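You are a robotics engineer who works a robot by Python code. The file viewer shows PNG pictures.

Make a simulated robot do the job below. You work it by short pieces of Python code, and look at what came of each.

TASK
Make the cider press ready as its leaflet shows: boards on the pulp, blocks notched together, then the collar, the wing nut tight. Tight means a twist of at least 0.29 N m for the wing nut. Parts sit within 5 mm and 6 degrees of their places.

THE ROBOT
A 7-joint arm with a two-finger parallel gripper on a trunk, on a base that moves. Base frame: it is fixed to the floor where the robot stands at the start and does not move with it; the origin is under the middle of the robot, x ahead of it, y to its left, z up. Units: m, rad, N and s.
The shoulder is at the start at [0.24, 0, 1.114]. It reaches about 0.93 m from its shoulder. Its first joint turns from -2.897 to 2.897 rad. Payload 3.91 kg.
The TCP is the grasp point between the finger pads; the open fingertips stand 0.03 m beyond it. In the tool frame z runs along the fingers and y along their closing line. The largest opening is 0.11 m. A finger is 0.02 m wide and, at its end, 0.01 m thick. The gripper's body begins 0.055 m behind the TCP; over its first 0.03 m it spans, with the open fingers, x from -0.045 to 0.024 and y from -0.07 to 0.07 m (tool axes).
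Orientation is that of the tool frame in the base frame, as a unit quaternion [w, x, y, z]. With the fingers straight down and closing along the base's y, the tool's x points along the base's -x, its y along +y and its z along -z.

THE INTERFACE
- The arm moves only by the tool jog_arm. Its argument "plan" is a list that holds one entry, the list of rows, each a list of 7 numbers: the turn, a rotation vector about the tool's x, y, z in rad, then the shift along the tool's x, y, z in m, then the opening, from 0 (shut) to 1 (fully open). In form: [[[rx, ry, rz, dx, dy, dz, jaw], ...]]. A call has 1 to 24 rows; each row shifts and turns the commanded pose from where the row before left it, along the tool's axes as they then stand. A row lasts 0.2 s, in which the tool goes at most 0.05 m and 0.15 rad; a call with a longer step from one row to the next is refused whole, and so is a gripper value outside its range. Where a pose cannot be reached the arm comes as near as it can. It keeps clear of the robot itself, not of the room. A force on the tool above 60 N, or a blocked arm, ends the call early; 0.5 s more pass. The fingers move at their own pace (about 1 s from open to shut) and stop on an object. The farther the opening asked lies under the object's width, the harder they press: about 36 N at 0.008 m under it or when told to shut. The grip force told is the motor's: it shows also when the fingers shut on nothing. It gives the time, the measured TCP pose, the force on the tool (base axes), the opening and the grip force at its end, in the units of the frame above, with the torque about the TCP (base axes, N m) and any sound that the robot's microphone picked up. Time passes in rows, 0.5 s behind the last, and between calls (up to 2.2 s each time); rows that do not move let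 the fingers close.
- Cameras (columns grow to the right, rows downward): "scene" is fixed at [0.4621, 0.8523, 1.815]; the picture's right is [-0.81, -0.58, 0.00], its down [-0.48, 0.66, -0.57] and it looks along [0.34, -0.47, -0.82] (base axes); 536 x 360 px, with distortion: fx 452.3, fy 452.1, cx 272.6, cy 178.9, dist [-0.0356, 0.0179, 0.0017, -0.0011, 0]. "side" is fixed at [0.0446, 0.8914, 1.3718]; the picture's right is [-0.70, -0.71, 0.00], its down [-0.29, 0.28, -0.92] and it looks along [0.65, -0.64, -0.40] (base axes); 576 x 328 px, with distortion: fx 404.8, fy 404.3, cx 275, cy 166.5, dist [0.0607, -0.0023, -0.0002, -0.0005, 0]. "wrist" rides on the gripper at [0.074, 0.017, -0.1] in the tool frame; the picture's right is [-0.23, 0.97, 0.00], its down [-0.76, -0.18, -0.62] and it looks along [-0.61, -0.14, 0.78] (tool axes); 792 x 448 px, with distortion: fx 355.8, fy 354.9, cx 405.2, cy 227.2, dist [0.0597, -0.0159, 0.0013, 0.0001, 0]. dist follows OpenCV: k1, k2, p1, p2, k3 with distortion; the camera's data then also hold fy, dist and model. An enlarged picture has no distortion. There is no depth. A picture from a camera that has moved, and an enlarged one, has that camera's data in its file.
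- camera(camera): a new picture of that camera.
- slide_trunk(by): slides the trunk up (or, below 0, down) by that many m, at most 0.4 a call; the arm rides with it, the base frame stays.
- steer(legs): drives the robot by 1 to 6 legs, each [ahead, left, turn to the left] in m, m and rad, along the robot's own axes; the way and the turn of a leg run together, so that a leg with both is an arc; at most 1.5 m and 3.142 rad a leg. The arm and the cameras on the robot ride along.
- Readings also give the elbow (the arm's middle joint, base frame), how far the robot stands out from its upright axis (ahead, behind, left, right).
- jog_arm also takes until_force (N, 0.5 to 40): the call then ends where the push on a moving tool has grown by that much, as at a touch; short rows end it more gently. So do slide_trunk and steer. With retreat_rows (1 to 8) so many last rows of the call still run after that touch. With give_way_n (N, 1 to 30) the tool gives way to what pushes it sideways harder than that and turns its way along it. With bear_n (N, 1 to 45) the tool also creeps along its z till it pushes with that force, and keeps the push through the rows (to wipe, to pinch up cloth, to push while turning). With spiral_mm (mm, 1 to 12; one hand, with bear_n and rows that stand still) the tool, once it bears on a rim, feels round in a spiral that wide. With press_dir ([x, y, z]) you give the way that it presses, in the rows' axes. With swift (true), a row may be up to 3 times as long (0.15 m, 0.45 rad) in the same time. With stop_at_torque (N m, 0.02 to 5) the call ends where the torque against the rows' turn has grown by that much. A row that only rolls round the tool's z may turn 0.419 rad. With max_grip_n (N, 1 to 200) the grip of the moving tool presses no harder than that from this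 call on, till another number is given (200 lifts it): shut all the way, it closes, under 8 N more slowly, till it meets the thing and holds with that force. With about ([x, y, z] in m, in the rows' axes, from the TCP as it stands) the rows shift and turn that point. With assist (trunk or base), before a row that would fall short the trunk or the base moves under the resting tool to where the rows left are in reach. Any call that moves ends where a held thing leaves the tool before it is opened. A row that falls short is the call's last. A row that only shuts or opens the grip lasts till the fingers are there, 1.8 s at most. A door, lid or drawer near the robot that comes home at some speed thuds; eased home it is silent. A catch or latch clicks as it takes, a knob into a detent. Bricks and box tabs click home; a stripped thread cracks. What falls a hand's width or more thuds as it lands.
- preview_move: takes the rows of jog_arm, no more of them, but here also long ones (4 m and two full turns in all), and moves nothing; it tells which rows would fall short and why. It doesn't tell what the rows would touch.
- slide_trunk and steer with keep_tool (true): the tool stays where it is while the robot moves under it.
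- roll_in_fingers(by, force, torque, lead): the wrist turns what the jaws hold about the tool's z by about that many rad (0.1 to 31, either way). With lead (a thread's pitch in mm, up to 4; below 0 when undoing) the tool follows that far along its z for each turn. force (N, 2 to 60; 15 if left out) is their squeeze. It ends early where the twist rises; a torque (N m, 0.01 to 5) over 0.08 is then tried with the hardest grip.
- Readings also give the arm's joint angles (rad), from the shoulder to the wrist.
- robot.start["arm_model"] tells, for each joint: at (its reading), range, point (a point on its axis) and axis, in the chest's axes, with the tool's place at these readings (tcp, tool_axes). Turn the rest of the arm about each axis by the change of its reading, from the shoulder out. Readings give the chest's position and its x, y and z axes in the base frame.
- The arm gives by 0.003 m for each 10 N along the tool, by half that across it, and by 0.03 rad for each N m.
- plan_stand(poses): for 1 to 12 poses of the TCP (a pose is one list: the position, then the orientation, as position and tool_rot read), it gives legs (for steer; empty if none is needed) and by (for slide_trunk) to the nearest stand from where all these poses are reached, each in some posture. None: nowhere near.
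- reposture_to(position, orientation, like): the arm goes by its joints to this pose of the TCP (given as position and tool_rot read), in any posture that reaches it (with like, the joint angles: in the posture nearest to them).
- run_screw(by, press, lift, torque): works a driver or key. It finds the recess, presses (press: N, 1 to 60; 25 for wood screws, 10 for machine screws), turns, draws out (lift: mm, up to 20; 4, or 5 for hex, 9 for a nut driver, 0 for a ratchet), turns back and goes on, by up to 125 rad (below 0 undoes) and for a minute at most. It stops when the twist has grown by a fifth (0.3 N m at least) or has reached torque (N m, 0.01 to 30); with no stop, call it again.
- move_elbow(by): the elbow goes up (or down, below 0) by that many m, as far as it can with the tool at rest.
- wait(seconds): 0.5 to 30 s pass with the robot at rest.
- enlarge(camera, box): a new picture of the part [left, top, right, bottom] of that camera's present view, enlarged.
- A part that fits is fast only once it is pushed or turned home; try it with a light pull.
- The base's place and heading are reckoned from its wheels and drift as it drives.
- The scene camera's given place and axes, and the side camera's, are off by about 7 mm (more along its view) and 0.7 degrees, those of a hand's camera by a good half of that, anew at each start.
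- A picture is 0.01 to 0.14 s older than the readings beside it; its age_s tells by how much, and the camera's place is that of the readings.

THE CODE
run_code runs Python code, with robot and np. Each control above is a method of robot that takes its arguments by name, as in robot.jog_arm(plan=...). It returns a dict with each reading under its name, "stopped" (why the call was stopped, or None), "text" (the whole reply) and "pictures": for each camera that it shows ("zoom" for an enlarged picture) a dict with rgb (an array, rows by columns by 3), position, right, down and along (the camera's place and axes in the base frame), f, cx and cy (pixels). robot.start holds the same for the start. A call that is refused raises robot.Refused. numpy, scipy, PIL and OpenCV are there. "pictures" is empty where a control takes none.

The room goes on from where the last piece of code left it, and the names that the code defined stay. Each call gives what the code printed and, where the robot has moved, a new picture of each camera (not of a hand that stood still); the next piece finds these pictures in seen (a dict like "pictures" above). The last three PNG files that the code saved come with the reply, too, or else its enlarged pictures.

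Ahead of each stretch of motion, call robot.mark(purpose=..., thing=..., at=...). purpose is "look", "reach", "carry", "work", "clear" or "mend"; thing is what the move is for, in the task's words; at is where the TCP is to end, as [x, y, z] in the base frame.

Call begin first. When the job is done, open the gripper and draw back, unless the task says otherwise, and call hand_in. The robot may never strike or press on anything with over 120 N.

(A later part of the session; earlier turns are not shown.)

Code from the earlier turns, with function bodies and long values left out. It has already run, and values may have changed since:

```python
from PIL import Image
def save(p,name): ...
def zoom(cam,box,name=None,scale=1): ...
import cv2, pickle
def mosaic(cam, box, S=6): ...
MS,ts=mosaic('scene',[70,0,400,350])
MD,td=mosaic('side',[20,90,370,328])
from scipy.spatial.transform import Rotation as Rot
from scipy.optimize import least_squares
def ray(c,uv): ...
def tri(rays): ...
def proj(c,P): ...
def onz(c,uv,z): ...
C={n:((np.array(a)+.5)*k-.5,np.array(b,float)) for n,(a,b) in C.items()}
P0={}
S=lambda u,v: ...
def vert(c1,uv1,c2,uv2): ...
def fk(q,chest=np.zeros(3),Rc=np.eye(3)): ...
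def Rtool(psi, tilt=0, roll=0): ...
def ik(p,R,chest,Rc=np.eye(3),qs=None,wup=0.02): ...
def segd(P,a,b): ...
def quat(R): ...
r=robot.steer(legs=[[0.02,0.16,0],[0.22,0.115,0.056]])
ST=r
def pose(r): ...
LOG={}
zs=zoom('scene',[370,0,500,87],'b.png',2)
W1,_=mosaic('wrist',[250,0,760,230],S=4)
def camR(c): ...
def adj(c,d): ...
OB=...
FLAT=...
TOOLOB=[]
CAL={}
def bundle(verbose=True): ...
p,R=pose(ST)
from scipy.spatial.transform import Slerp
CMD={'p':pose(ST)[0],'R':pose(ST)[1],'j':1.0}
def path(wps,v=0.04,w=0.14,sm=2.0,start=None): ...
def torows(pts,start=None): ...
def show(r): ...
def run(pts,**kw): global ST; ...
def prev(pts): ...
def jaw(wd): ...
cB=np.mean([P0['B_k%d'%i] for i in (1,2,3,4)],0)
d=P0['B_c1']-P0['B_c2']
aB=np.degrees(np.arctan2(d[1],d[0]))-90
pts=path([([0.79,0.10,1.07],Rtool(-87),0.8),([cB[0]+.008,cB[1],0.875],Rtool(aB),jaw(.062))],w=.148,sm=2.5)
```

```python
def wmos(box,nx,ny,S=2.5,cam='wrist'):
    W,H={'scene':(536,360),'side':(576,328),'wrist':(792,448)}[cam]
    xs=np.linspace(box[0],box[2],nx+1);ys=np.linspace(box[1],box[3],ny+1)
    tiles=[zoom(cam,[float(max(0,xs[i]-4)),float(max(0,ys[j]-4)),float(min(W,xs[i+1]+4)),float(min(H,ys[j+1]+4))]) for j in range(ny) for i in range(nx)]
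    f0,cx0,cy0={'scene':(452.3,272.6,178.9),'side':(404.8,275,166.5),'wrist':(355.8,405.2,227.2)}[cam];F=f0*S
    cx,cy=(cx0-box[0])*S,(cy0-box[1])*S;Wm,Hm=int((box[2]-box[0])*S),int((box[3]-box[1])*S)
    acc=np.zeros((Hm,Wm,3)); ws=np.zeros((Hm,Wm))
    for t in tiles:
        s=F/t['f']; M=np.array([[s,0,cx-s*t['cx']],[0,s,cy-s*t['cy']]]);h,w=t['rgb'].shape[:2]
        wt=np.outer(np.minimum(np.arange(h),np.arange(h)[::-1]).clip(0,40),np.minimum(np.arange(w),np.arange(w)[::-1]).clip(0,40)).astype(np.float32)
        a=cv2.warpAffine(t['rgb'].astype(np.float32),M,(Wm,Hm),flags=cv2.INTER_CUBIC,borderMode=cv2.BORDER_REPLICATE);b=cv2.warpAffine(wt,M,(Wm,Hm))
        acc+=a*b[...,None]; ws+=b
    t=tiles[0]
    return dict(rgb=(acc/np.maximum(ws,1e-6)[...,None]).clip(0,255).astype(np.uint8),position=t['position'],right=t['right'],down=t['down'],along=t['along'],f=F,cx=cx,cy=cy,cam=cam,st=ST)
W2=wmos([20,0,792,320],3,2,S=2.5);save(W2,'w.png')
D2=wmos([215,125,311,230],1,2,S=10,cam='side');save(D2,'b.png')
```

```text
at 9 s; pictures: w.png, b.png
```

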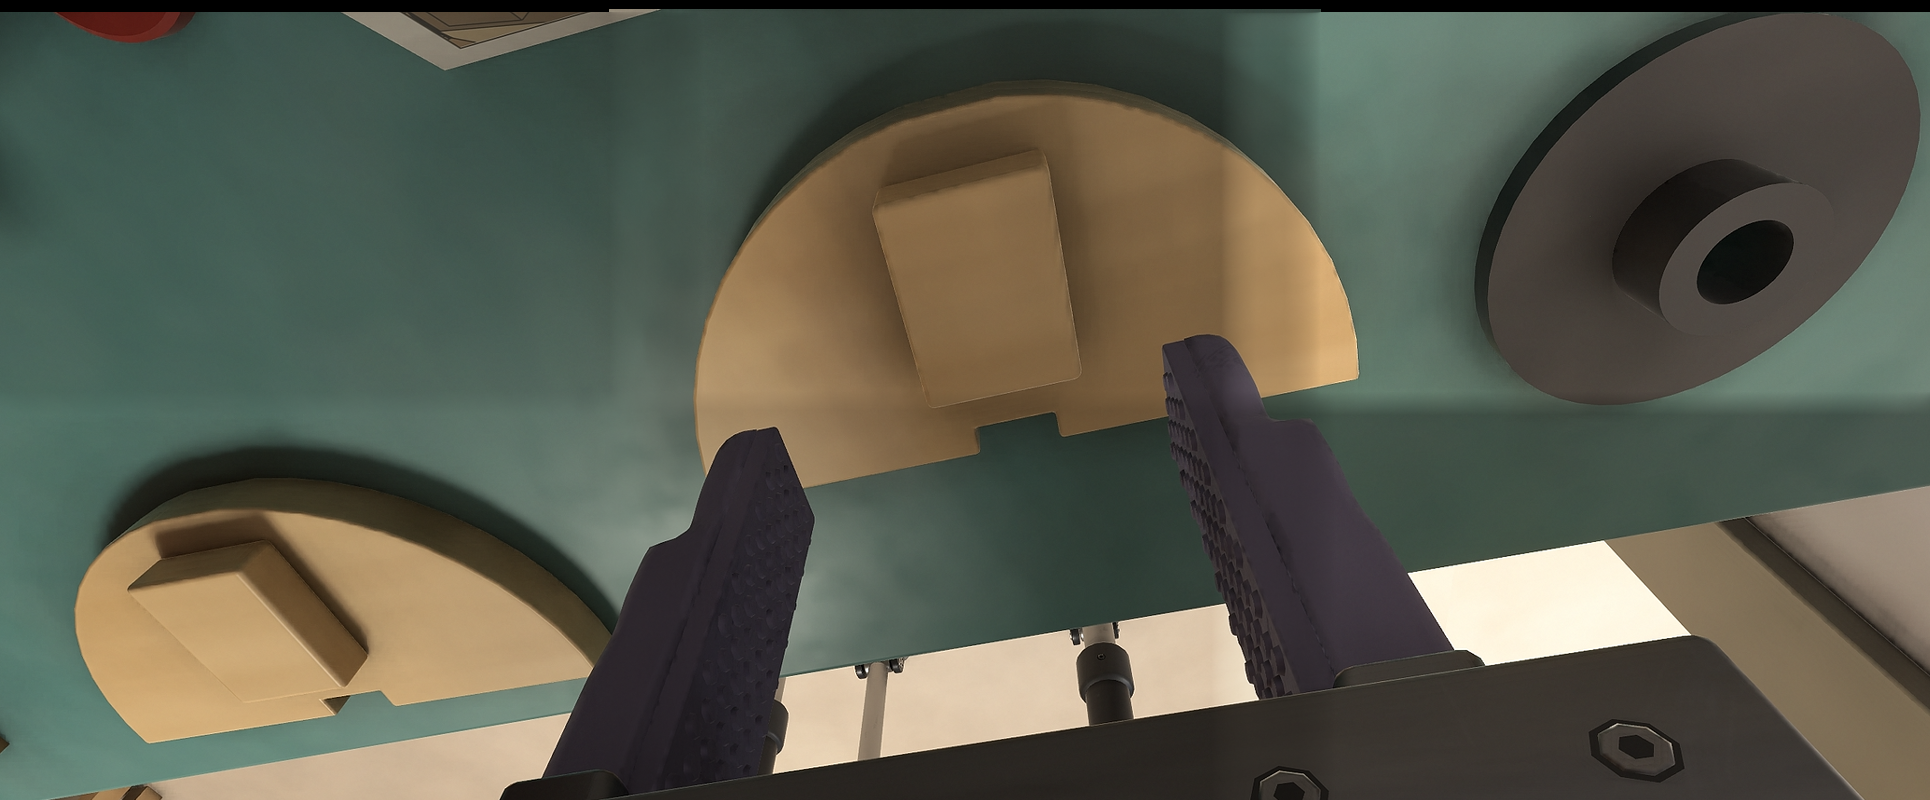

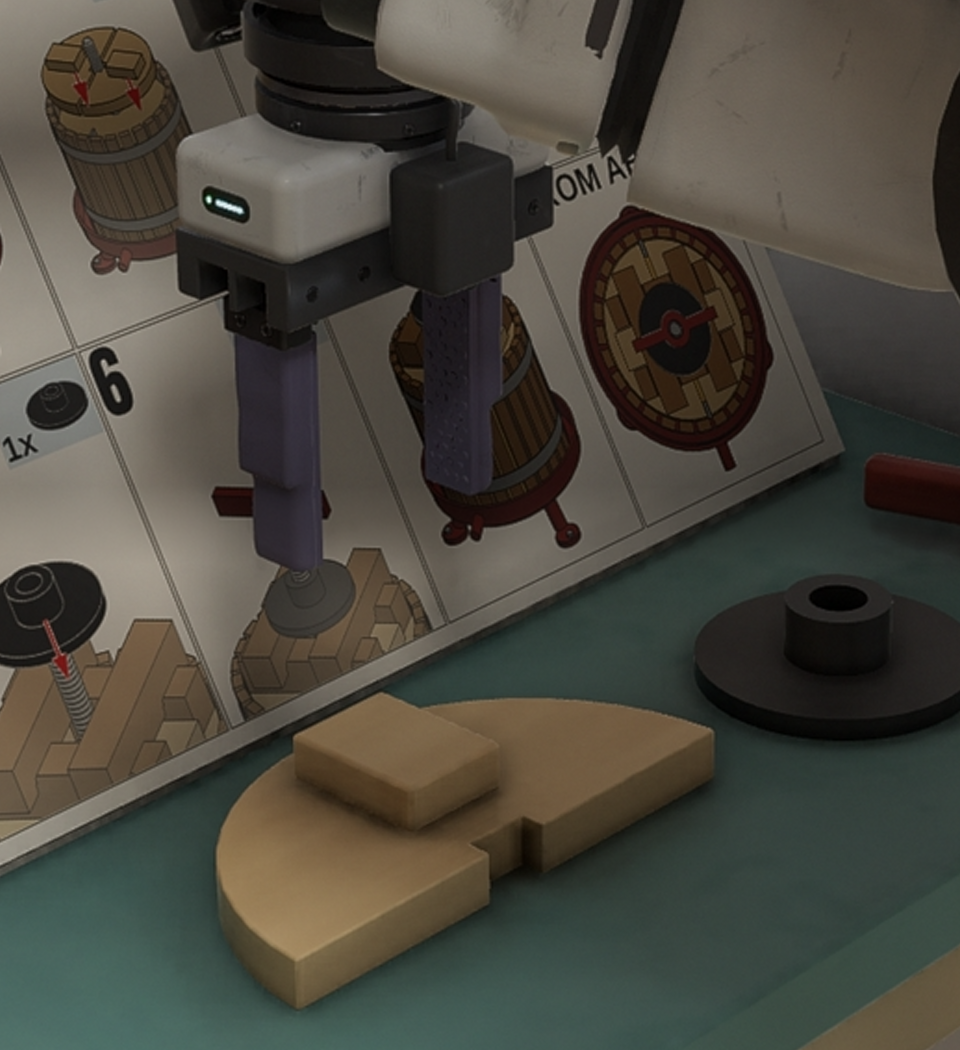

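```python
def addw(W,d,s=2.5):
    for n,uv in d.items():OB.append((W['cam'],W,n,np.array(uv,float),s))
def addt(W,d,s):
    p,R=pose(W['st']);hw=W['st']['grip_width']/2
    for (sx,sy),uv in d.items():TOOLOB.append((W['cam'],W,p+R@np.array([sx*.01,sy*hw,.03]),np.array(uv,float),s))
addw(W2,{'B_k1':(1046,165),'B_k2':(1080,375),'B_k3':(931,407),'B_k4':(875,208),'B_c2':(1358,378),'A_c1':(148,742),'A_k1':(235,572),'A_k2':(347,684),'A_k3':(243,702),'A_k4':(130,589),'A_n1':(334,714),'A_n2':(395,705),'collar':(1745,262),'lf4':(444,69)})
addt(W2,{(1,1):(1162,344),(1,-1):(777,427),(-1,-1):(815,518)},4.)
addt(D2,{(-1,-1):(322,565),(-1,1):(468,494),(1,1):(425,477)},3.)
bundle()
for n in ['A_c1','A_c2','A_c1b','A_n1','A_n2','B_c1','B_c2','B_k1','B_k2','B_k3','B_k4','screw','finfar','finnear','collar','nut']:print(n,P0[n])
```

```text
{'scene': array([-0.0014, -0.0006, -0.0039, -0.0013, -0.0011, -0.0062]), 'side': array([ 0.0016, -0.0004, -0.002 , -0.0057, -0.0065, -0.0009]), 'wrist': array([-0.0021, -0.0003,  0.0016, -0.0008, -0.0038, -0.0021])} [[-0.0001 -0.      0.0001  0.0001 -0.0002 -0.0001]
 [ 0.0001  0.0001 -0.     -0.0002  0.0001  0.0002]]
rms 0.521074613979392
  big wrist [0.8899 0.1392 0.8462] [-1.6771  2.5208]
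  big wrist [0.8657 0.1996 0.8464] [0.5907 2.8627]
screw sd [0.0025 0.0016 0.0016]
A_c1 [0.7465 0.5052 0.7551]
A_c2 [0.7542 0.3208 0.7551]
A_c1b [0.7465 0.5053 0.7391]
A_n1 [0.7496 0.4255 0.7549]
A_n2 [0.7506 0.4011 0.755 ]
B_c1 [0.8171 0.2567 0.755 ]
B_c2 [0.8287 0.0721 0.7551]
B_k1 [0.8997 0.1494 0.7708]
B_k2 [0.849  0.147  0.7706]
B_k3 [0.8461 0.1853 0.7708]
B_k4 [0.8974 0.188  0.7712]
screw [1.0217 0.4465 1.08  ]
finfar [1.0993 0.4519 0.9868]
finnear [0.9426 0.4424 0.9869]
collar [ 0.8509 -0.0099  0.7657]
nut [ 0.8635 -0.1249  0.7659]
at 9 s; pictures: none, as the robot has not moved
```

```python
def u(a):return np.array([np.cos(np.radians(a)),np.sin(np.radians(a)),0])
def mark(purpose,thing,at):robot.mark(purpose=purpose,thing=thing,at=[float(a) for a in at])
cB=np.mean([P0['B_k%d'%i] for i in (1,2,3,4)],0);d=P0['B_c1']-P0['B_c2'];aB=np.degrees(np.arctan2(d[1],d[0]))-90;print(cB,aB)
g=cB+u(aB)*.008;g[2]=.788
pts=path([(g,Rtool(aB))],v=.025);pts+=[(g,Rtool(aB),pts[-1][2]),(g,Rtool(aB),0.)]
mark('reach','first board',g);run(pts)
```

```text
[0.8731 0.1674 0.7708] 3.5849009782276937
t 11.4 p [0.8832 0.1681 0.7893] err mm [2.1 0.2 1.3] deg [ 0.23  0.12 -0.03] F [-0.6, 0.7, 1.2] T [0.11, 0.03, 0.02] w 0.0393 35.9 
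  q [-0.565, 1.702, 1.984, 2.026, 1.634, 1.145, -1.454] elb [0.7877, 0.4831, 1.1488] chest [0.3801, 0.2928, 1.1126] stop: None {'mean force': [0.06, -0.36, -0.14], "joints allow a turn about the tool's z of": [4.363, -1.571]}
at 11 s; pictures: scene, wrist, side
```

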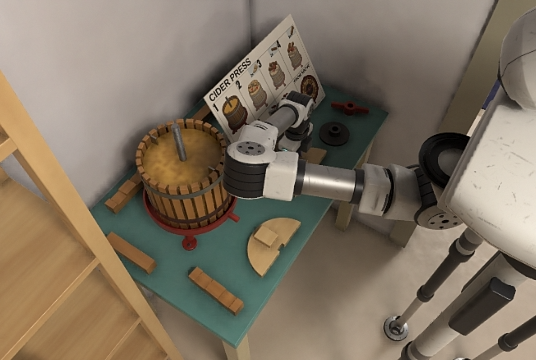

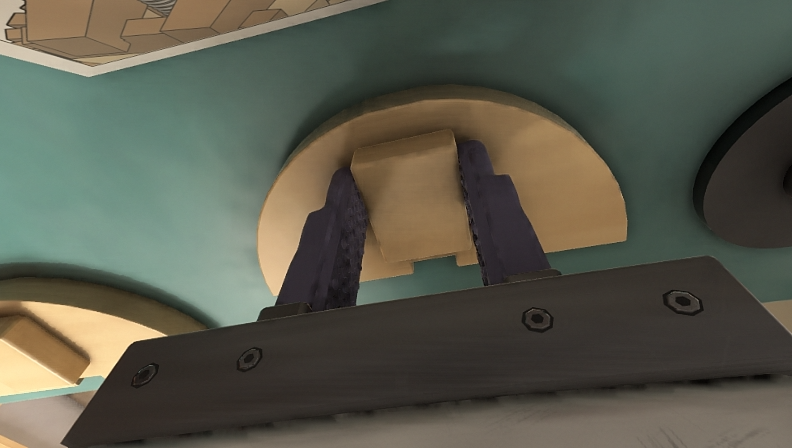

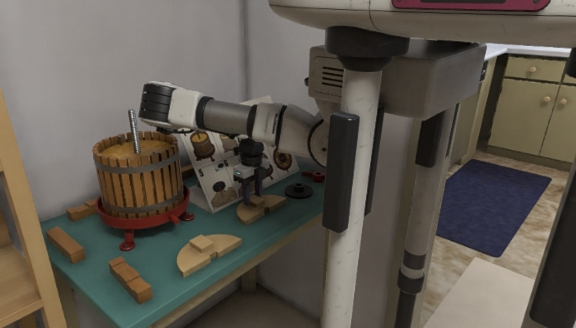

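```python
WG=wmos([230,70,650,320],2,1,S=3)
gp,gR=pose(ST)
mB=(P0['B_c1']+P0['B_c2'])/2;offB=gR.T@(mB-gp);print(offB)
SC=P0['screw'].copy();d=P0['finfar']-P0['finnear'];aP=np.degrees(np.arctan2(d[1],d[0]));print(aP)
h=SC+u(aP-90)*(-offB[0]+.003+.012);h[2]=1.058
pts=path([([.872,.17,.92],Rtool(aB)),([.89,.21,1.075],Rtool(-50)),([1.0,.33,1.08],Rtool(aP-90)),(h,Rtool(aP-90),None,.025)],v=.04,sm=2.5)
if prev(pts):
    mark('carry','first board',[h[0],h[1]+.012,1.012]);run(pts)
```

```text
[-0.0603  0.0001  0.0344]
3.4808883314122694
20 rows: every row is in reach
t 16.5 p [1.0249 0.3726 1.0602] err mm [-1.4  1.3  2.2] deg [ 0.17 -0.16  0.33] F [0.0, -0.3, -2.5] T [-0.05, 0.02, 0.02] w 0.0393 36.0 
  q [-0.853, 1.772, 1.393, 1.518, 1.379, 1.754, 0.862] elb [0.7228, 0.5565, 1.1925] chest [0.3802, 0.2928, 1.1131] stop: None {"joints allow a turn about the tool's z of": [2.094, -4.014]}
at 17 s; pictures: scene, wrist, side, 122_zoom.png, 123_zoom.png
```

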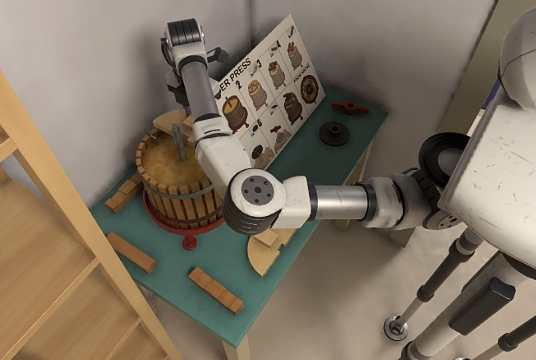

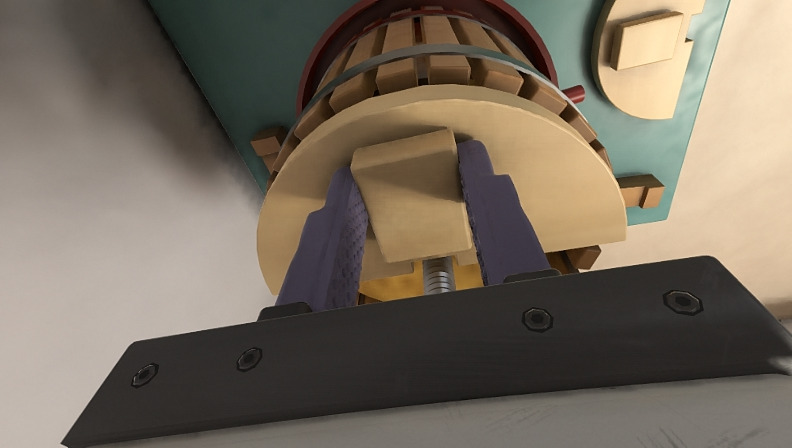

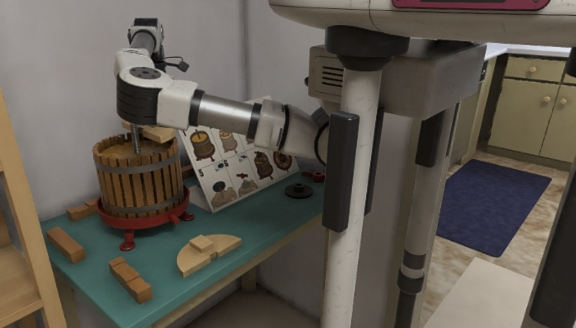

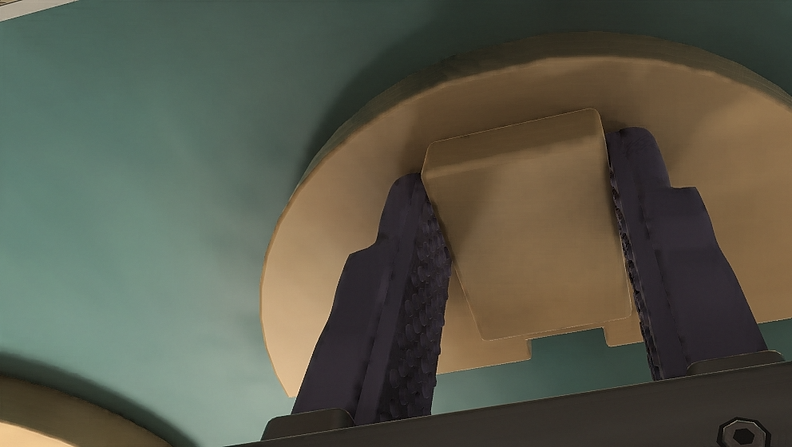

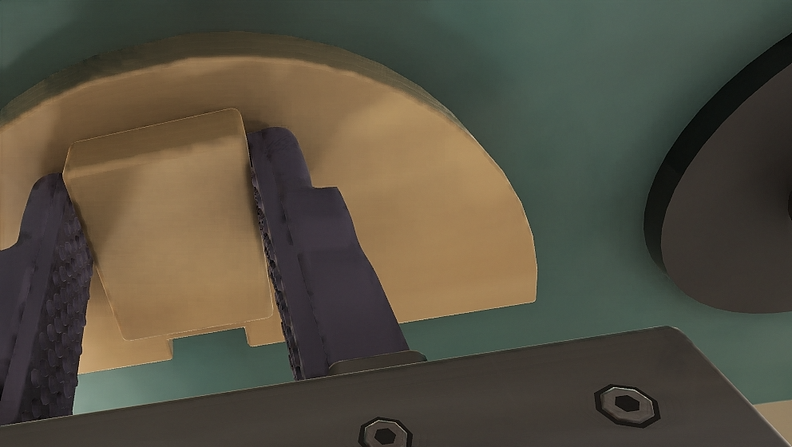

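```python
W3=wmos([230,0,730,320],2,2,S=3);S3=wmos([135,90,235,195],1,2,S=8,cam='scene');D3=wmos([90,110,190,170],1,1,S=10,cam='side')
MS['cam']='scene';MD['cam']='side';W1['cam']='wrist'
def cal(W):return adj(W,CAL[W['cam']])
def over(W,lines,name,crop=None,sc=1,c=None):
    im=W['rgb'].copy();c=cal(W) if c is None else c;x0=y0=0
    if crop is not None:x0,y0=crop[:2];im=im[crop[1]:crop[3],crop[0]:crop[2]].copy()
    if sc!=1:im=cv2.resize(im,None,fx=sc,fy=sc,interpolation=cv2.INTER_CUBIC)
    for L in lines:
        q=(proj(c,np.array(L))-[x0,y0]+.5)*sc-.5
        if len(q)==1:cv2.circle(im,tuple((q[0]*16).astype(int)),40,(0,255,0),1,cv2.LINE_AA,4)
        else:cv2.polylines(im,[(q*16).astype(np.int32)],False,(0,255,255),1,cv2.LINE_AA,4)
    if name:Image.fromarray(im).save(name)
    return im
def circ(c,r,z=None,a0=0,a1=360):
    t=np.radians(np.linspace(a0,a1,73));return np.c_[c[0]+r*np.cos(t),c[1]+r*np.sin(t),t*0+(c[2] if z is None else z)]
def rect(x0,x1,y0,y1,z):return np.array([[x0,y0,z],[x1,y0,z],[x1,y1,z],[x0,y1,z],[x0,y0,z]])
# board model: origin mid straight edge, top face; x radial, z up
def boardm():
    a=circ([-.003,0,0],.0925,0,-88.1,88.1);top=np.r_[a,[[0,.012,0],[.009,.012,0],[.009,-.012,0],[0,-.012,0]],a[:1]]
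    return [top,top-[0,0,.016],rect(.024,.077,-.02,.02,.016)]
def xf(ls,p,R):return [np.array(l)@R.T+p for l in ls]
FL=np.diag([1,-1,-1.])
p,R=pose(ST);ls=xf(boardm(),p+R@offB,R@FL)
def pressm():
    SC=P0['screw'];return [circ(SC,.009,z) for z in (SC[2],1.0,.965)]+[circ(SC,.097,.987),circ(SC,.108,.987),[P0['finfar']],[P0['finnear']]]
ls+=pressm()+[[P0[n]] for n in P0 if n[0] in 'ALU']
over(W3,ls,'w.png');over(S3,ls,'a.png');_=over(D3,ls,'b.png')
```

```text
at 17 s; pictures: w.png, a.png, b.png
```

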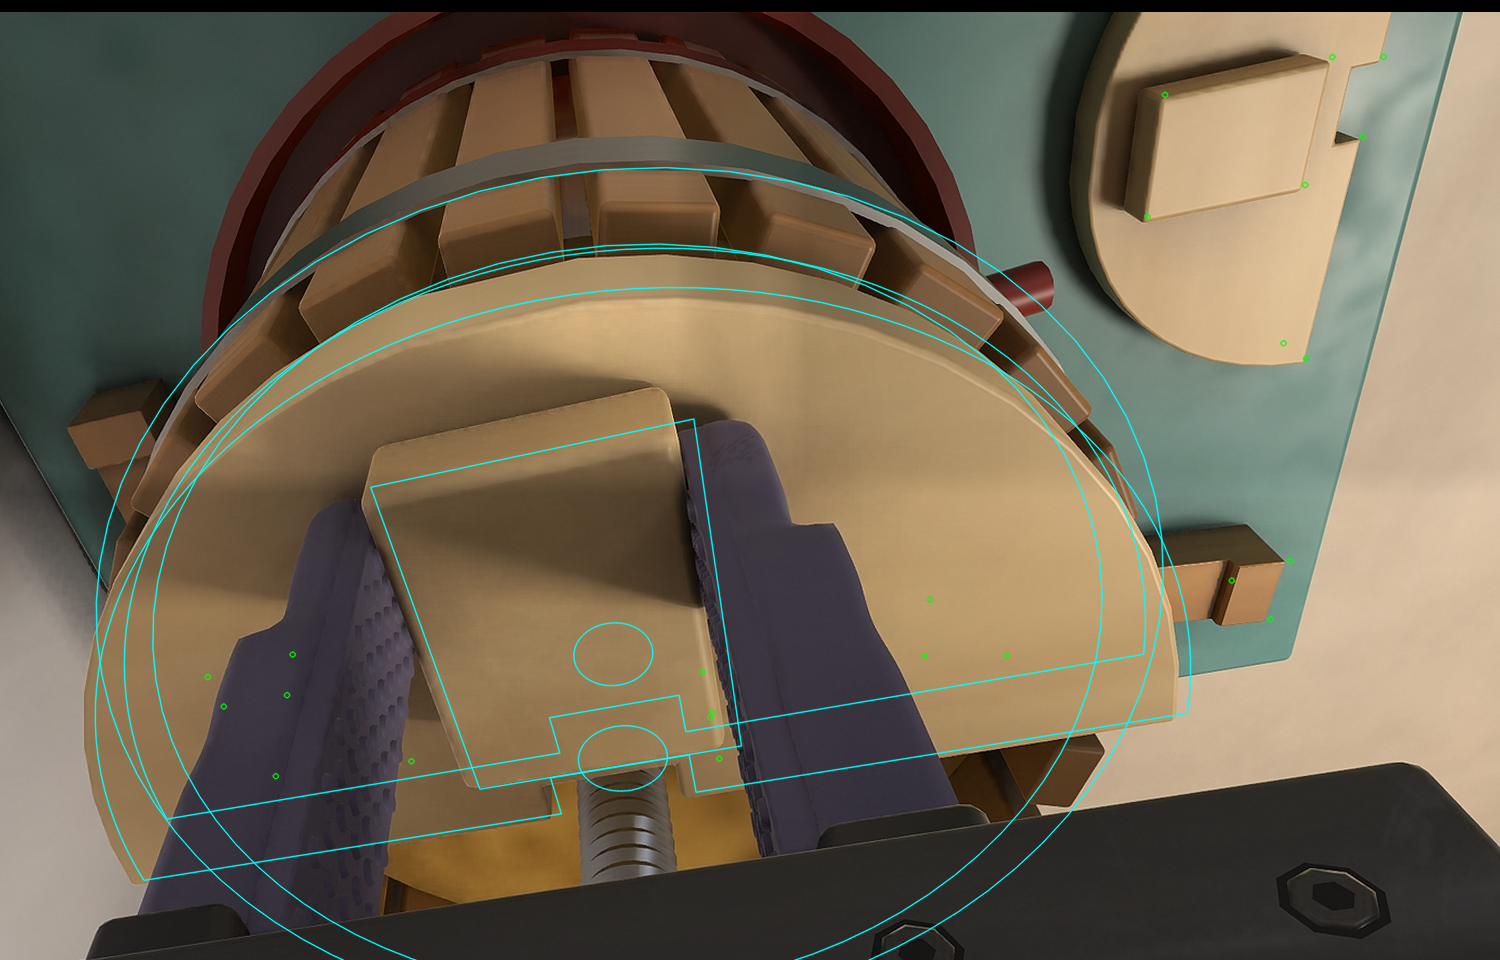

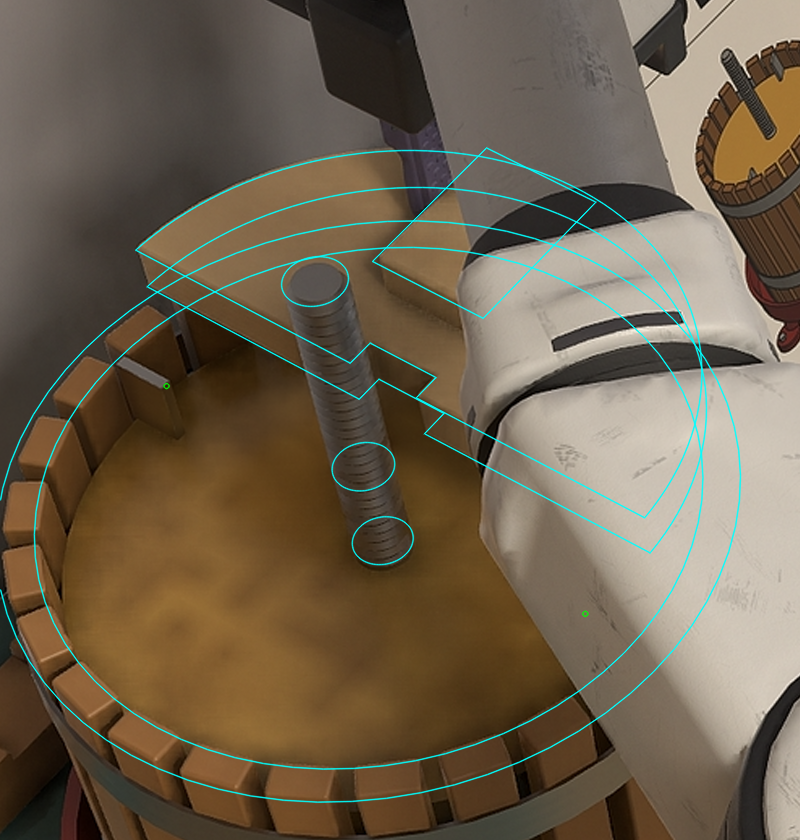

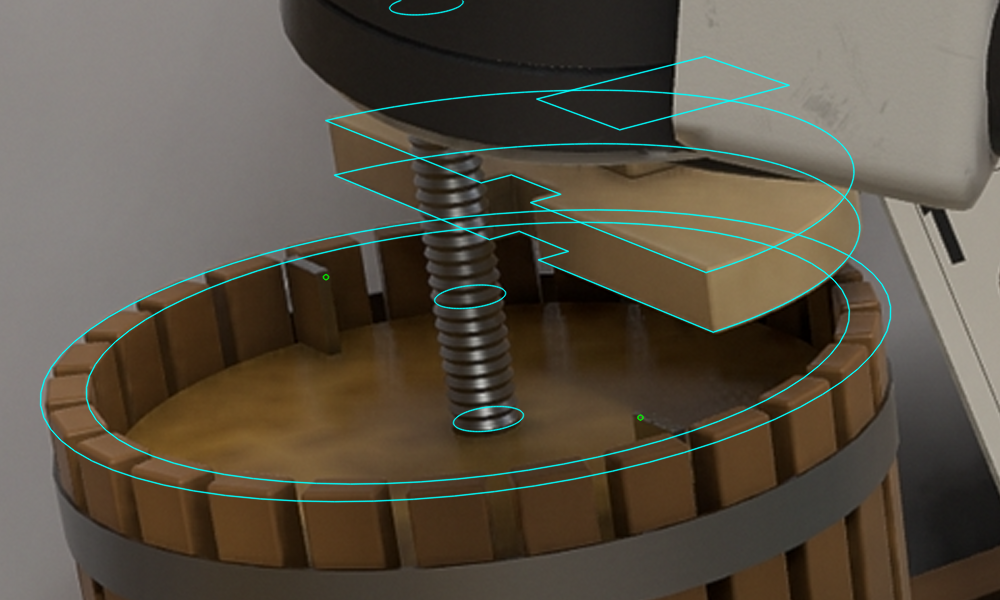

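```python
addw(W3,{'A_k1':(1158,97),'A_k2':(1329,62),'A_k3':(1302,190),'A_k4':(1144,221),'A_n1':(1359,140),'A_n2':(1381,61),'A_c1':(1305,363),'L1_4':(1284,562),'L1_3':(1268,620),
 'H_cf':(135,884),'H_cn':(1176,719),'H_nn':(686,796),'H_nf':(552,818),'H_k1':(470,788)})
addw(S3,{'H_cf':(139,251),'H_nn':(416,398),'H_k1':(376,261)});addw(D3,{'H_cf':(330,123),'H_cn':(708,273),'H_nn':(531,203)})
OB[:]=[o for o in OB if o[2]!='H_nf']
EXTRA=[]
p3,R3=pose(ST)
EXTRA.append(lambda P:[(R3.T@((P('H_cf')+P('H_cn'))/2-p3))[1]/.0003,(R3.T@(P('H_cf')-P('H_cn')))[0]/.001,(R3.T@(P('H_cf')-P('H_cn')))[2]/.001,(R3.T@(P('H_k1')-p3))[1]/.0005+.0197/.0005,
   (np.linalg.norm(P('H_cf')-P('H_cn'))-np.linalg.norm(P('B_c1')-P('B_c2')))/.0007])
def bundle(verbose=True):
    names=sorted({o[2] for o in OB});ix={n:i for i,n in enumerate(names)}
    wp=[];[wp.append(o[1]) for o in OB if o[0]=='wrist' and not any(o[1] is w for w in wp)]
    ci={'scene':0,'side':6,'wrist':12};nb=18+6*len(wp)
    for n in names:
        if n not in P0:P0[n]=tri([ray(cal(o[1]),o[3]) for o in OB if o[2]==n])[0]
    x0=np.r_[CAL['scene'],CAL['side'],CAL['wrist'],np.zeros(nb-18),np.concatenate([P0[n] for n in names])]
    G={}
    for o in OB:G.setdefault(id(o[1]),[]).append(o)
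    G=[(g[0][0],g[0][1],[ix[o[2]] for o in g],np.array([o[3] for o in g]),np.array([o[4] for o in g])[:,None],g) for g in G.values()]
    def f(x):
        P=x[nb:].reshape(-1,3);res=[]
        for cn,c,ii,uv,s,_ in G:
            a=adj(c,x[ci[cn]:ci[cn]+6])
            for j,w in enumerate(wp):
                if w is c:a=adj(a,x[18+6*j:24+6*j])
            res.append(((proj(a,P[ii])-uv)/s).ravel())
        for cn,c,Pw,uv,s in TOOLOB:res.append((proj(adj(c,x[ci[cn]:ci[cn]+6]),Pw)[0]-uv)/s)
        for g in FLAT:
            z=np.array([P[ix[n]][2] for n in g]);res.append((z-z.mean())/.0005)
        for e in EXTRA:res.append(np.array(e(lambda n:P[ix[n]])))
        res.append(x[:12]/np.tile([.009,.009,.012,.01,.01,.01],2));res.append(x[12:18]/np.array([.003,.003,.004,.005,.005,.005]))
        res.append(x[18:nb]/np.tile([.0006]*3+[.002]*3,len(wp)))
        return np.concatenate(res)
    s=least_squares(f,x0,x_scale=.001,loss='soft_l1',f_scale=2,max_nfev=20)
    for cn in ci:CAL[cn]=s.x[ci[cn]:ci[cn]+6]
    for n in names:P0[n]=s.x[nb+3*ix[n]:nb+3*ix[n]+3]
    print(CAL,s.x[18:nb].reshape(-1,6));rr=s.fun[:2*(len(OB)+len(TOOLOB))].reshape(-1,2);print('rms',np.sqrt((rr**2).mean()))
    for o,e in zip([o for g in G for o in g[5]]+TOOLOB,rr):
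        if np.abs(e).max()>2:print('  big',o[0],o[2],e)
bundle()
for n in ['H_cf','H_cn','H_nn','A_c1','A_c2','A_c1b','screw','finfar','finnear']:print(n,P0[n])
print(R3.T@((P0['H_cf']+P0['H_cn'])/2-p3))
SC=P0['screw'];zr=P0['finfar'][2]
ls=[circ(SC,.009,z) for z in (SC[2]-.002,.964)]+[circ(SC,.095,zr),circ(SC,.095,.964),circ(SC,.106,zr),[P0['finfar']],[P0['finnear']]]
over(MS,ls,'a.png',[390,700,1000,1220],2);_=over(MD,ls,'b.png',[400,90,960,480],2)
```

```text
{'scene': array([-0.0009, -0.0032, -0.0065, -0.0034, -0.0016, -0.0076]), 'side': array([ 0.0037, -0.0013, -0.0041, -0.0063, -0.0082, -0.0017]), 'wrist': array([-0.0022, -0.0005,  0.0016, -0.0012, -0.0031, -0.0029])} [[-0.0002  0.0001 -0.0001  0.0002 -0.0002 -0.0002]
 [ 0.      0.0003 -0.0001 -0.0008 -0.0001  0.0006]
 [ 0.0009 -0.0006  0.0001  0.0006  0.0008 -0.0002]]
rms 0.5104524918941742
  big wrist [0.8899 0.1392 0.8462] [-1.7713  2.7972]
  big wrist [0.8657 0.1996 0.8464] [0.484  3.0116]
H_cf [1.1132 0.4388 1.0261]
H_cn [0.929  0.4266 1.0257]
H_nn [1.0095 0.4321 1.0259]
A_c1 [0.7458 0.5055 0.7552]
A_c2 [0.7538 0.3209 0.7552]
A_c1b [0.746  0.5056 0.739 ]
screw [1.0224 0.4467 1.0804]
finfar [1.0999 0.4524 0.987 ]
finnear [0.943  0.4425 0.9871]
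[-0.0601 -0.0001  0.0345]
at 17 s; pictures: a.png, b.png
```

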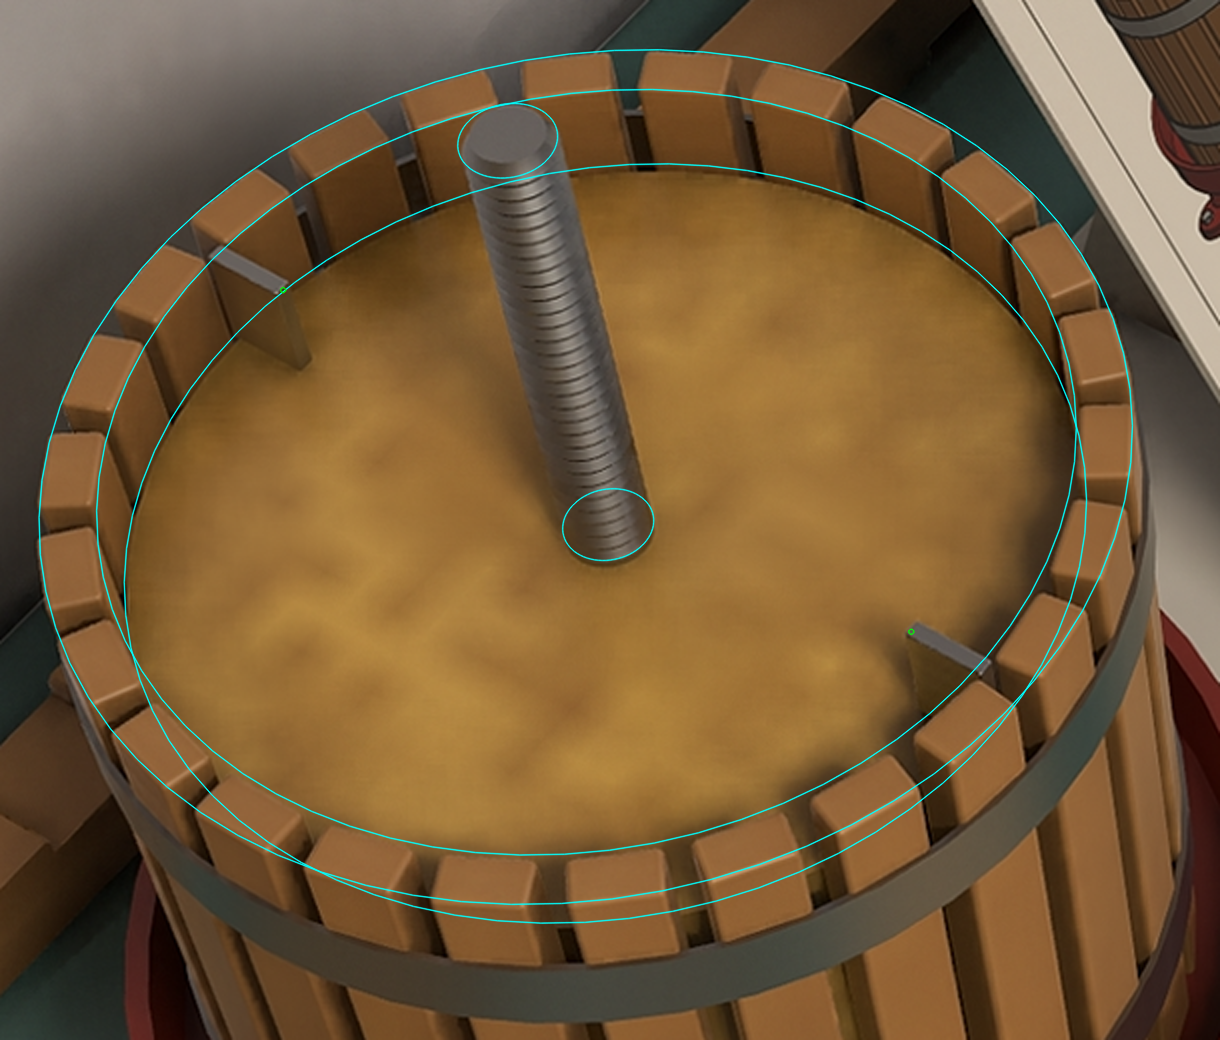

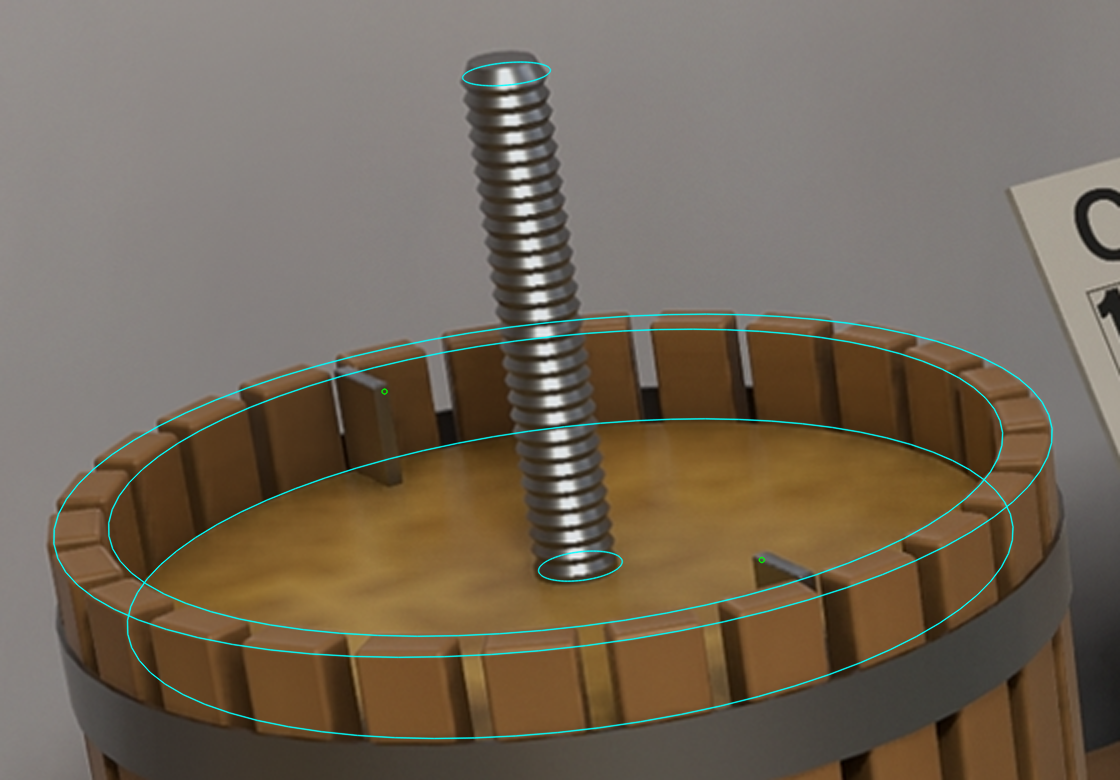

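```python
PC=np.array([1.0222,.4475,.963]);aP=3.5
def err():return pose(ST)[0]-CMD['p']
tgt=PC+u(aP-90)*(.0601+.0037);tgt[2]=.987+.016+.0345+.005
c=tgt-err()
pts=path([(c+[0,0,.008],Rtool(aP-90-.2)),(c,None)],v=.012,sm=1.5);run(pts)
print('to target',(pose(ST)[0]-tgt)*1e3)
offH=np.array([-.0601,-.0001,.0345])
def pair(ls,name='a.png',sb=[135,100,235,195],db=[90,105,190,170]):
    global Sx,Dx
    Sx=wmos(sb,1,2,S=800/(sb[2]-sb[0]),cam='scene');Dx=wmos(db,1,1,S=900/(db[2]-db[0]),cam='side')
    a=over(Sx,ls,None);b=over(Dx,ls,None);im=np.zeros((max(a.shape[0],b.shape[0]),a.shape[1]+b.shape[1],3),np.uint8);im[:a.shape[0],:a.shape[1]]=a;im[:b.shape[0],a.shape[1]:]=b;Image.fromarray(im).save(name)
p,R=pose(ST);pair(xf(boardm(),p+R@offH,R@FL))
```

```text
t 17.7 p [1.0286 0.3829 1.0438] err mm [1.1 0.3 3.5] deg [0.  0.  0.1] F [-0.1, 0.1, -1.6] T [0.0, -0.01, -0.01] w 0.0393 36.0 
  q [-0.871, 1.747, 1.412, 1.522, 1.401, 1.733, 0.892] elb [0.717, 0.5618, 1.1839] chest [0.3802, 0.2928, 1.1131] stop: None {"joints allow a turn about the tool's z of": [2.094, -4.014]}
to target [ 2.5051 -0.919   1.3   ]
at 18 s; pictures: scene, wrist, side, a.png
```

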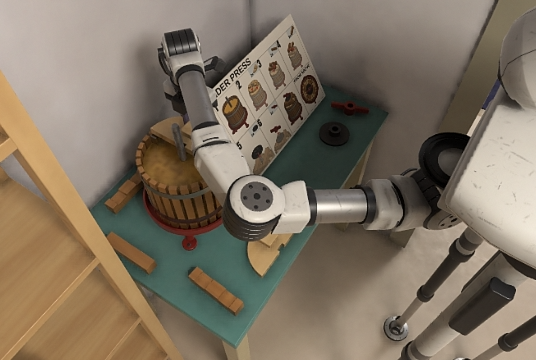

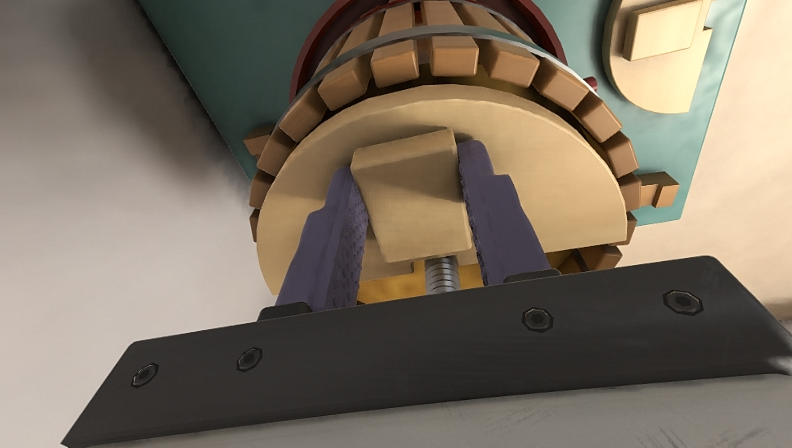

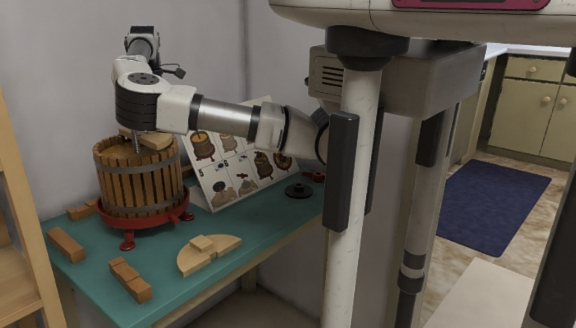

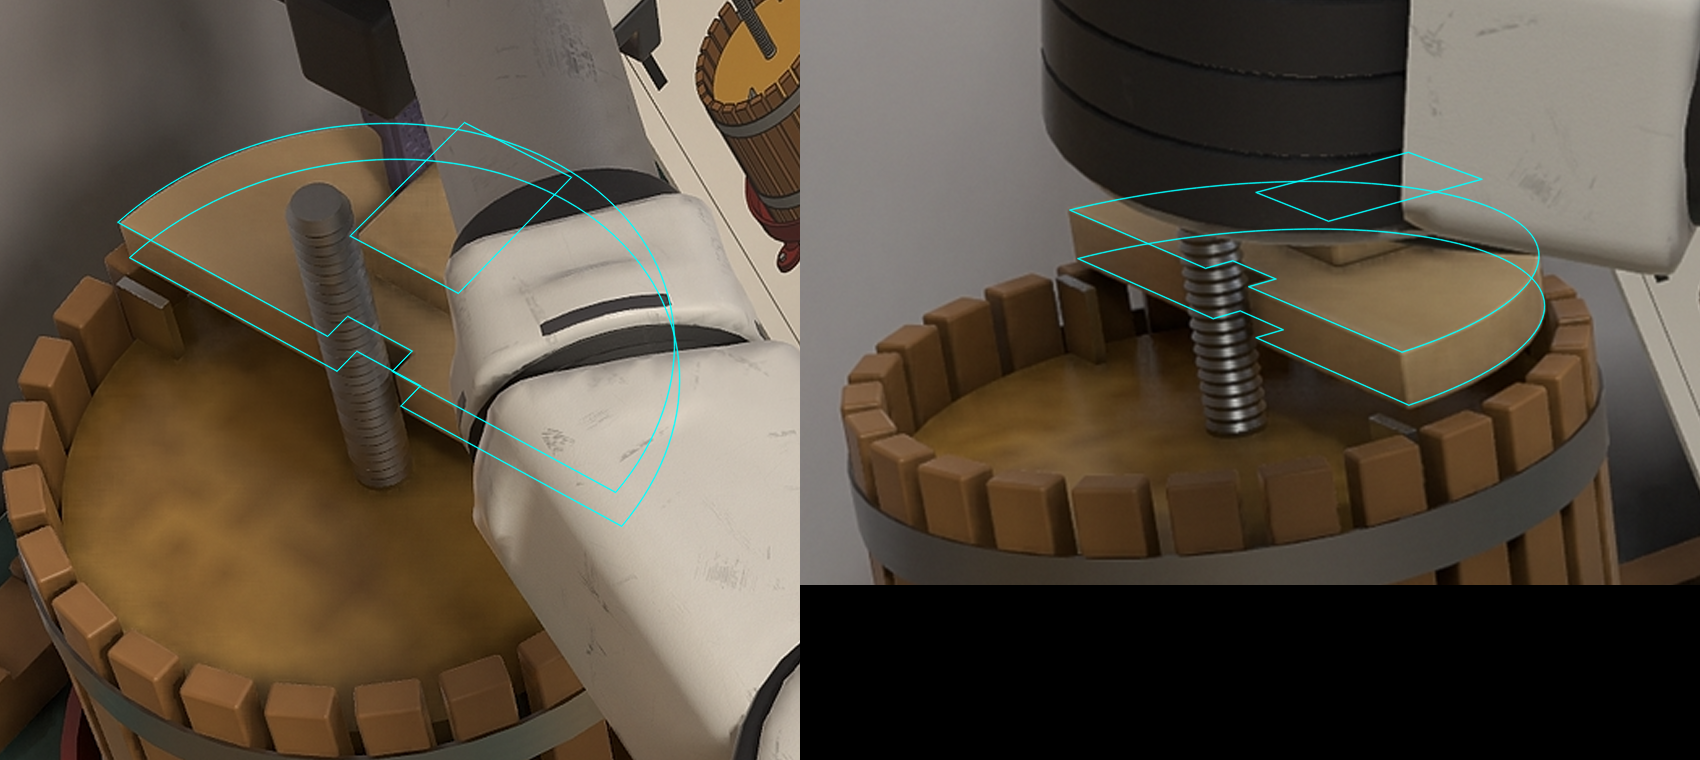

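```python
c=CMD['p']+[-.002,.0006,-.002];c2=c.copy();c2[2]=1.0135-.003-.004
pts=path([(c,None,None,.003),(c2,None)],v=.005,sm=1);run(pts,until_force=5)
print('to target',(pose(ST)[0]-tgt)*1e3)
```

```text
t 20.1 p [1.0262 0.3846 1.0148] err mm [0.7 1.4 8.3] deg [0.  0.  0.1] F [0.0, 0.8, -0.2] T [-0.04, 0.09, -0.02] w 0.0393 35.7 
  q [-0.883, 1.712, 1.445, 1.555, 1.431, 1.695, 0.881] elb [0.7142, 0.5677, 1.1668] chest [0.3801, 0.2928, 1.1131] stop: stopped in row 9: the force on the tool changed by as much as was asked; the commanded pose now lies on the row's line, as far along as the tool got {"joints allow a turn about the tool's z of": [2.094, -4.014], 'stopped in row 9': "the force on the tool changed by as much as was asked; the commanded pose now lies on the row's line, as far along as the tool got"}
to target [  0.1051   0.781  -27.7   ]
at 20 s; pictures: scene, wrist, side
```

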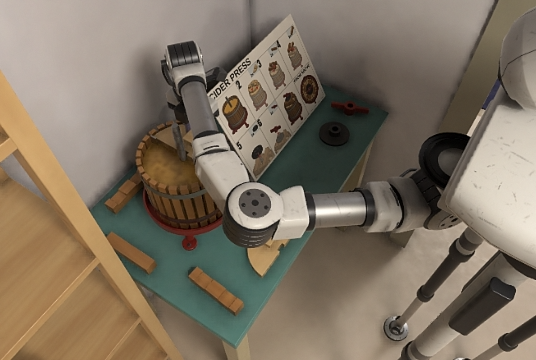

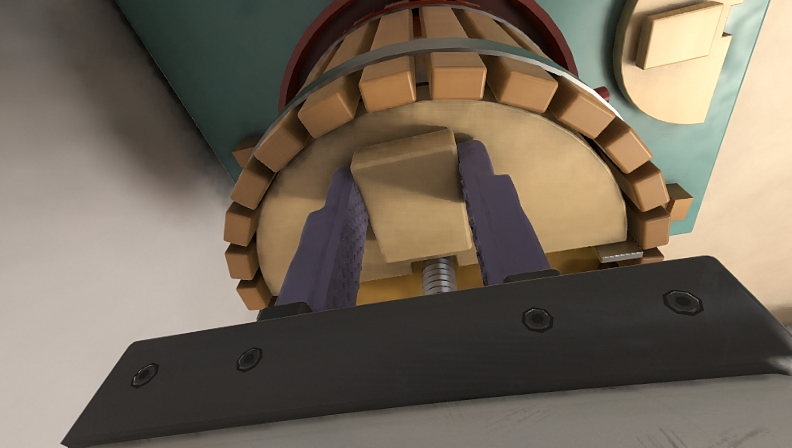

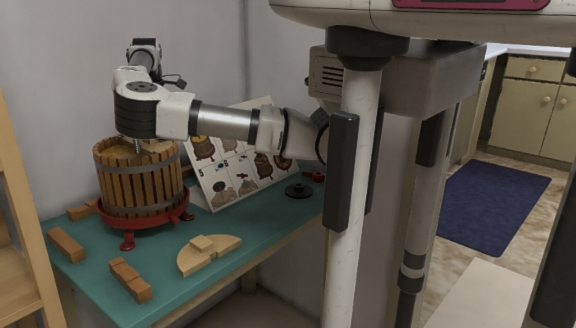

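```python
CMD['R']=Rtool(aP-90-.2);CMD['p']=pose(ST)[0]-[.0007,.001,.001]
def center(pre):return np.mean([P0[pre+'%d'%i] for i in (1,2,3,4)],0)
cA=center('A_k');d=P0['A_c1']-P0['A_c2'];aA=np.degrees(np.arctan2(d[1],d[0]))-90;print(cA,aA)
c=CMD['p'].copy();J=jaw(.062)
mark('clear','first board',c+[0,0,.05])
run([(c,CMD['R'],J)])
mark('reach','second board',[cA[0],cA[1],.788])
pts=path([(c+[0,-.003,.06],None,J,.03),([.85,.395,1.065],Rtool(-150)),([cA[0]-.003,cA[1],.97],Rtool(aA-180)),([cA[0]-.003,cA[1],.865],None)],sm=2)
if prev(pts):run(pts)
W4=wmos([150,0,720,320],2,2,S=2.5)
mA=(P0['A_c1']+P0['A_c2'])/2
Rz=lambda a:Rot.from_euler('z',a,degrees=True).as_matrix()
_=over(W4,xf(boardm(),mA,Rz(aA)),'w.png')
```

```text
[0.8003 0.4153 0.7709] 2.454220102596082
t 21.4 p [1.0262 0.3847 1.0148] err mm [0.7 1.1 1. ] deg [0.  0.  0.1] F [-0.8, 0.9, -0.3] T [-0.05, -0.03, 0.0] w 0.0623 0.1 
  q [-0.885, 1.712, 1.445, 1.555, 1.431, 1.695, 0.881] elb [0.7199, 0.5668, 1.1692] chest [0.3801, 0.2928, 1.1131] stop: None {'mean force': [0.15, -0.16, 0.35], "joints allow a turn about the tool's z of": [2.094, -4.014]}
18 rows: every row is in reach
t 25.5 p [0.7968 0.4146 0.8646] err mm [-0.5 -0.7 -0.4] deg [ 0.12 -0.11 -0.05] F [-1.0, 0.2, -0.7] T [0.04, -0.02, -0.02] w 0.0623 0.1 
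  q [-1.471, 1.527, 1.695, 2.358, 1.691, 1.513, 2.264] elb [0.5287, 0.6598, 1.0926] chest [0.3786, 0.2933, 1.1143] stop: None {"joints allow a turn about the tool's z of": [0.698, -5.236]}
at 25 s; pictures: scene, wrist, side, w.png
```

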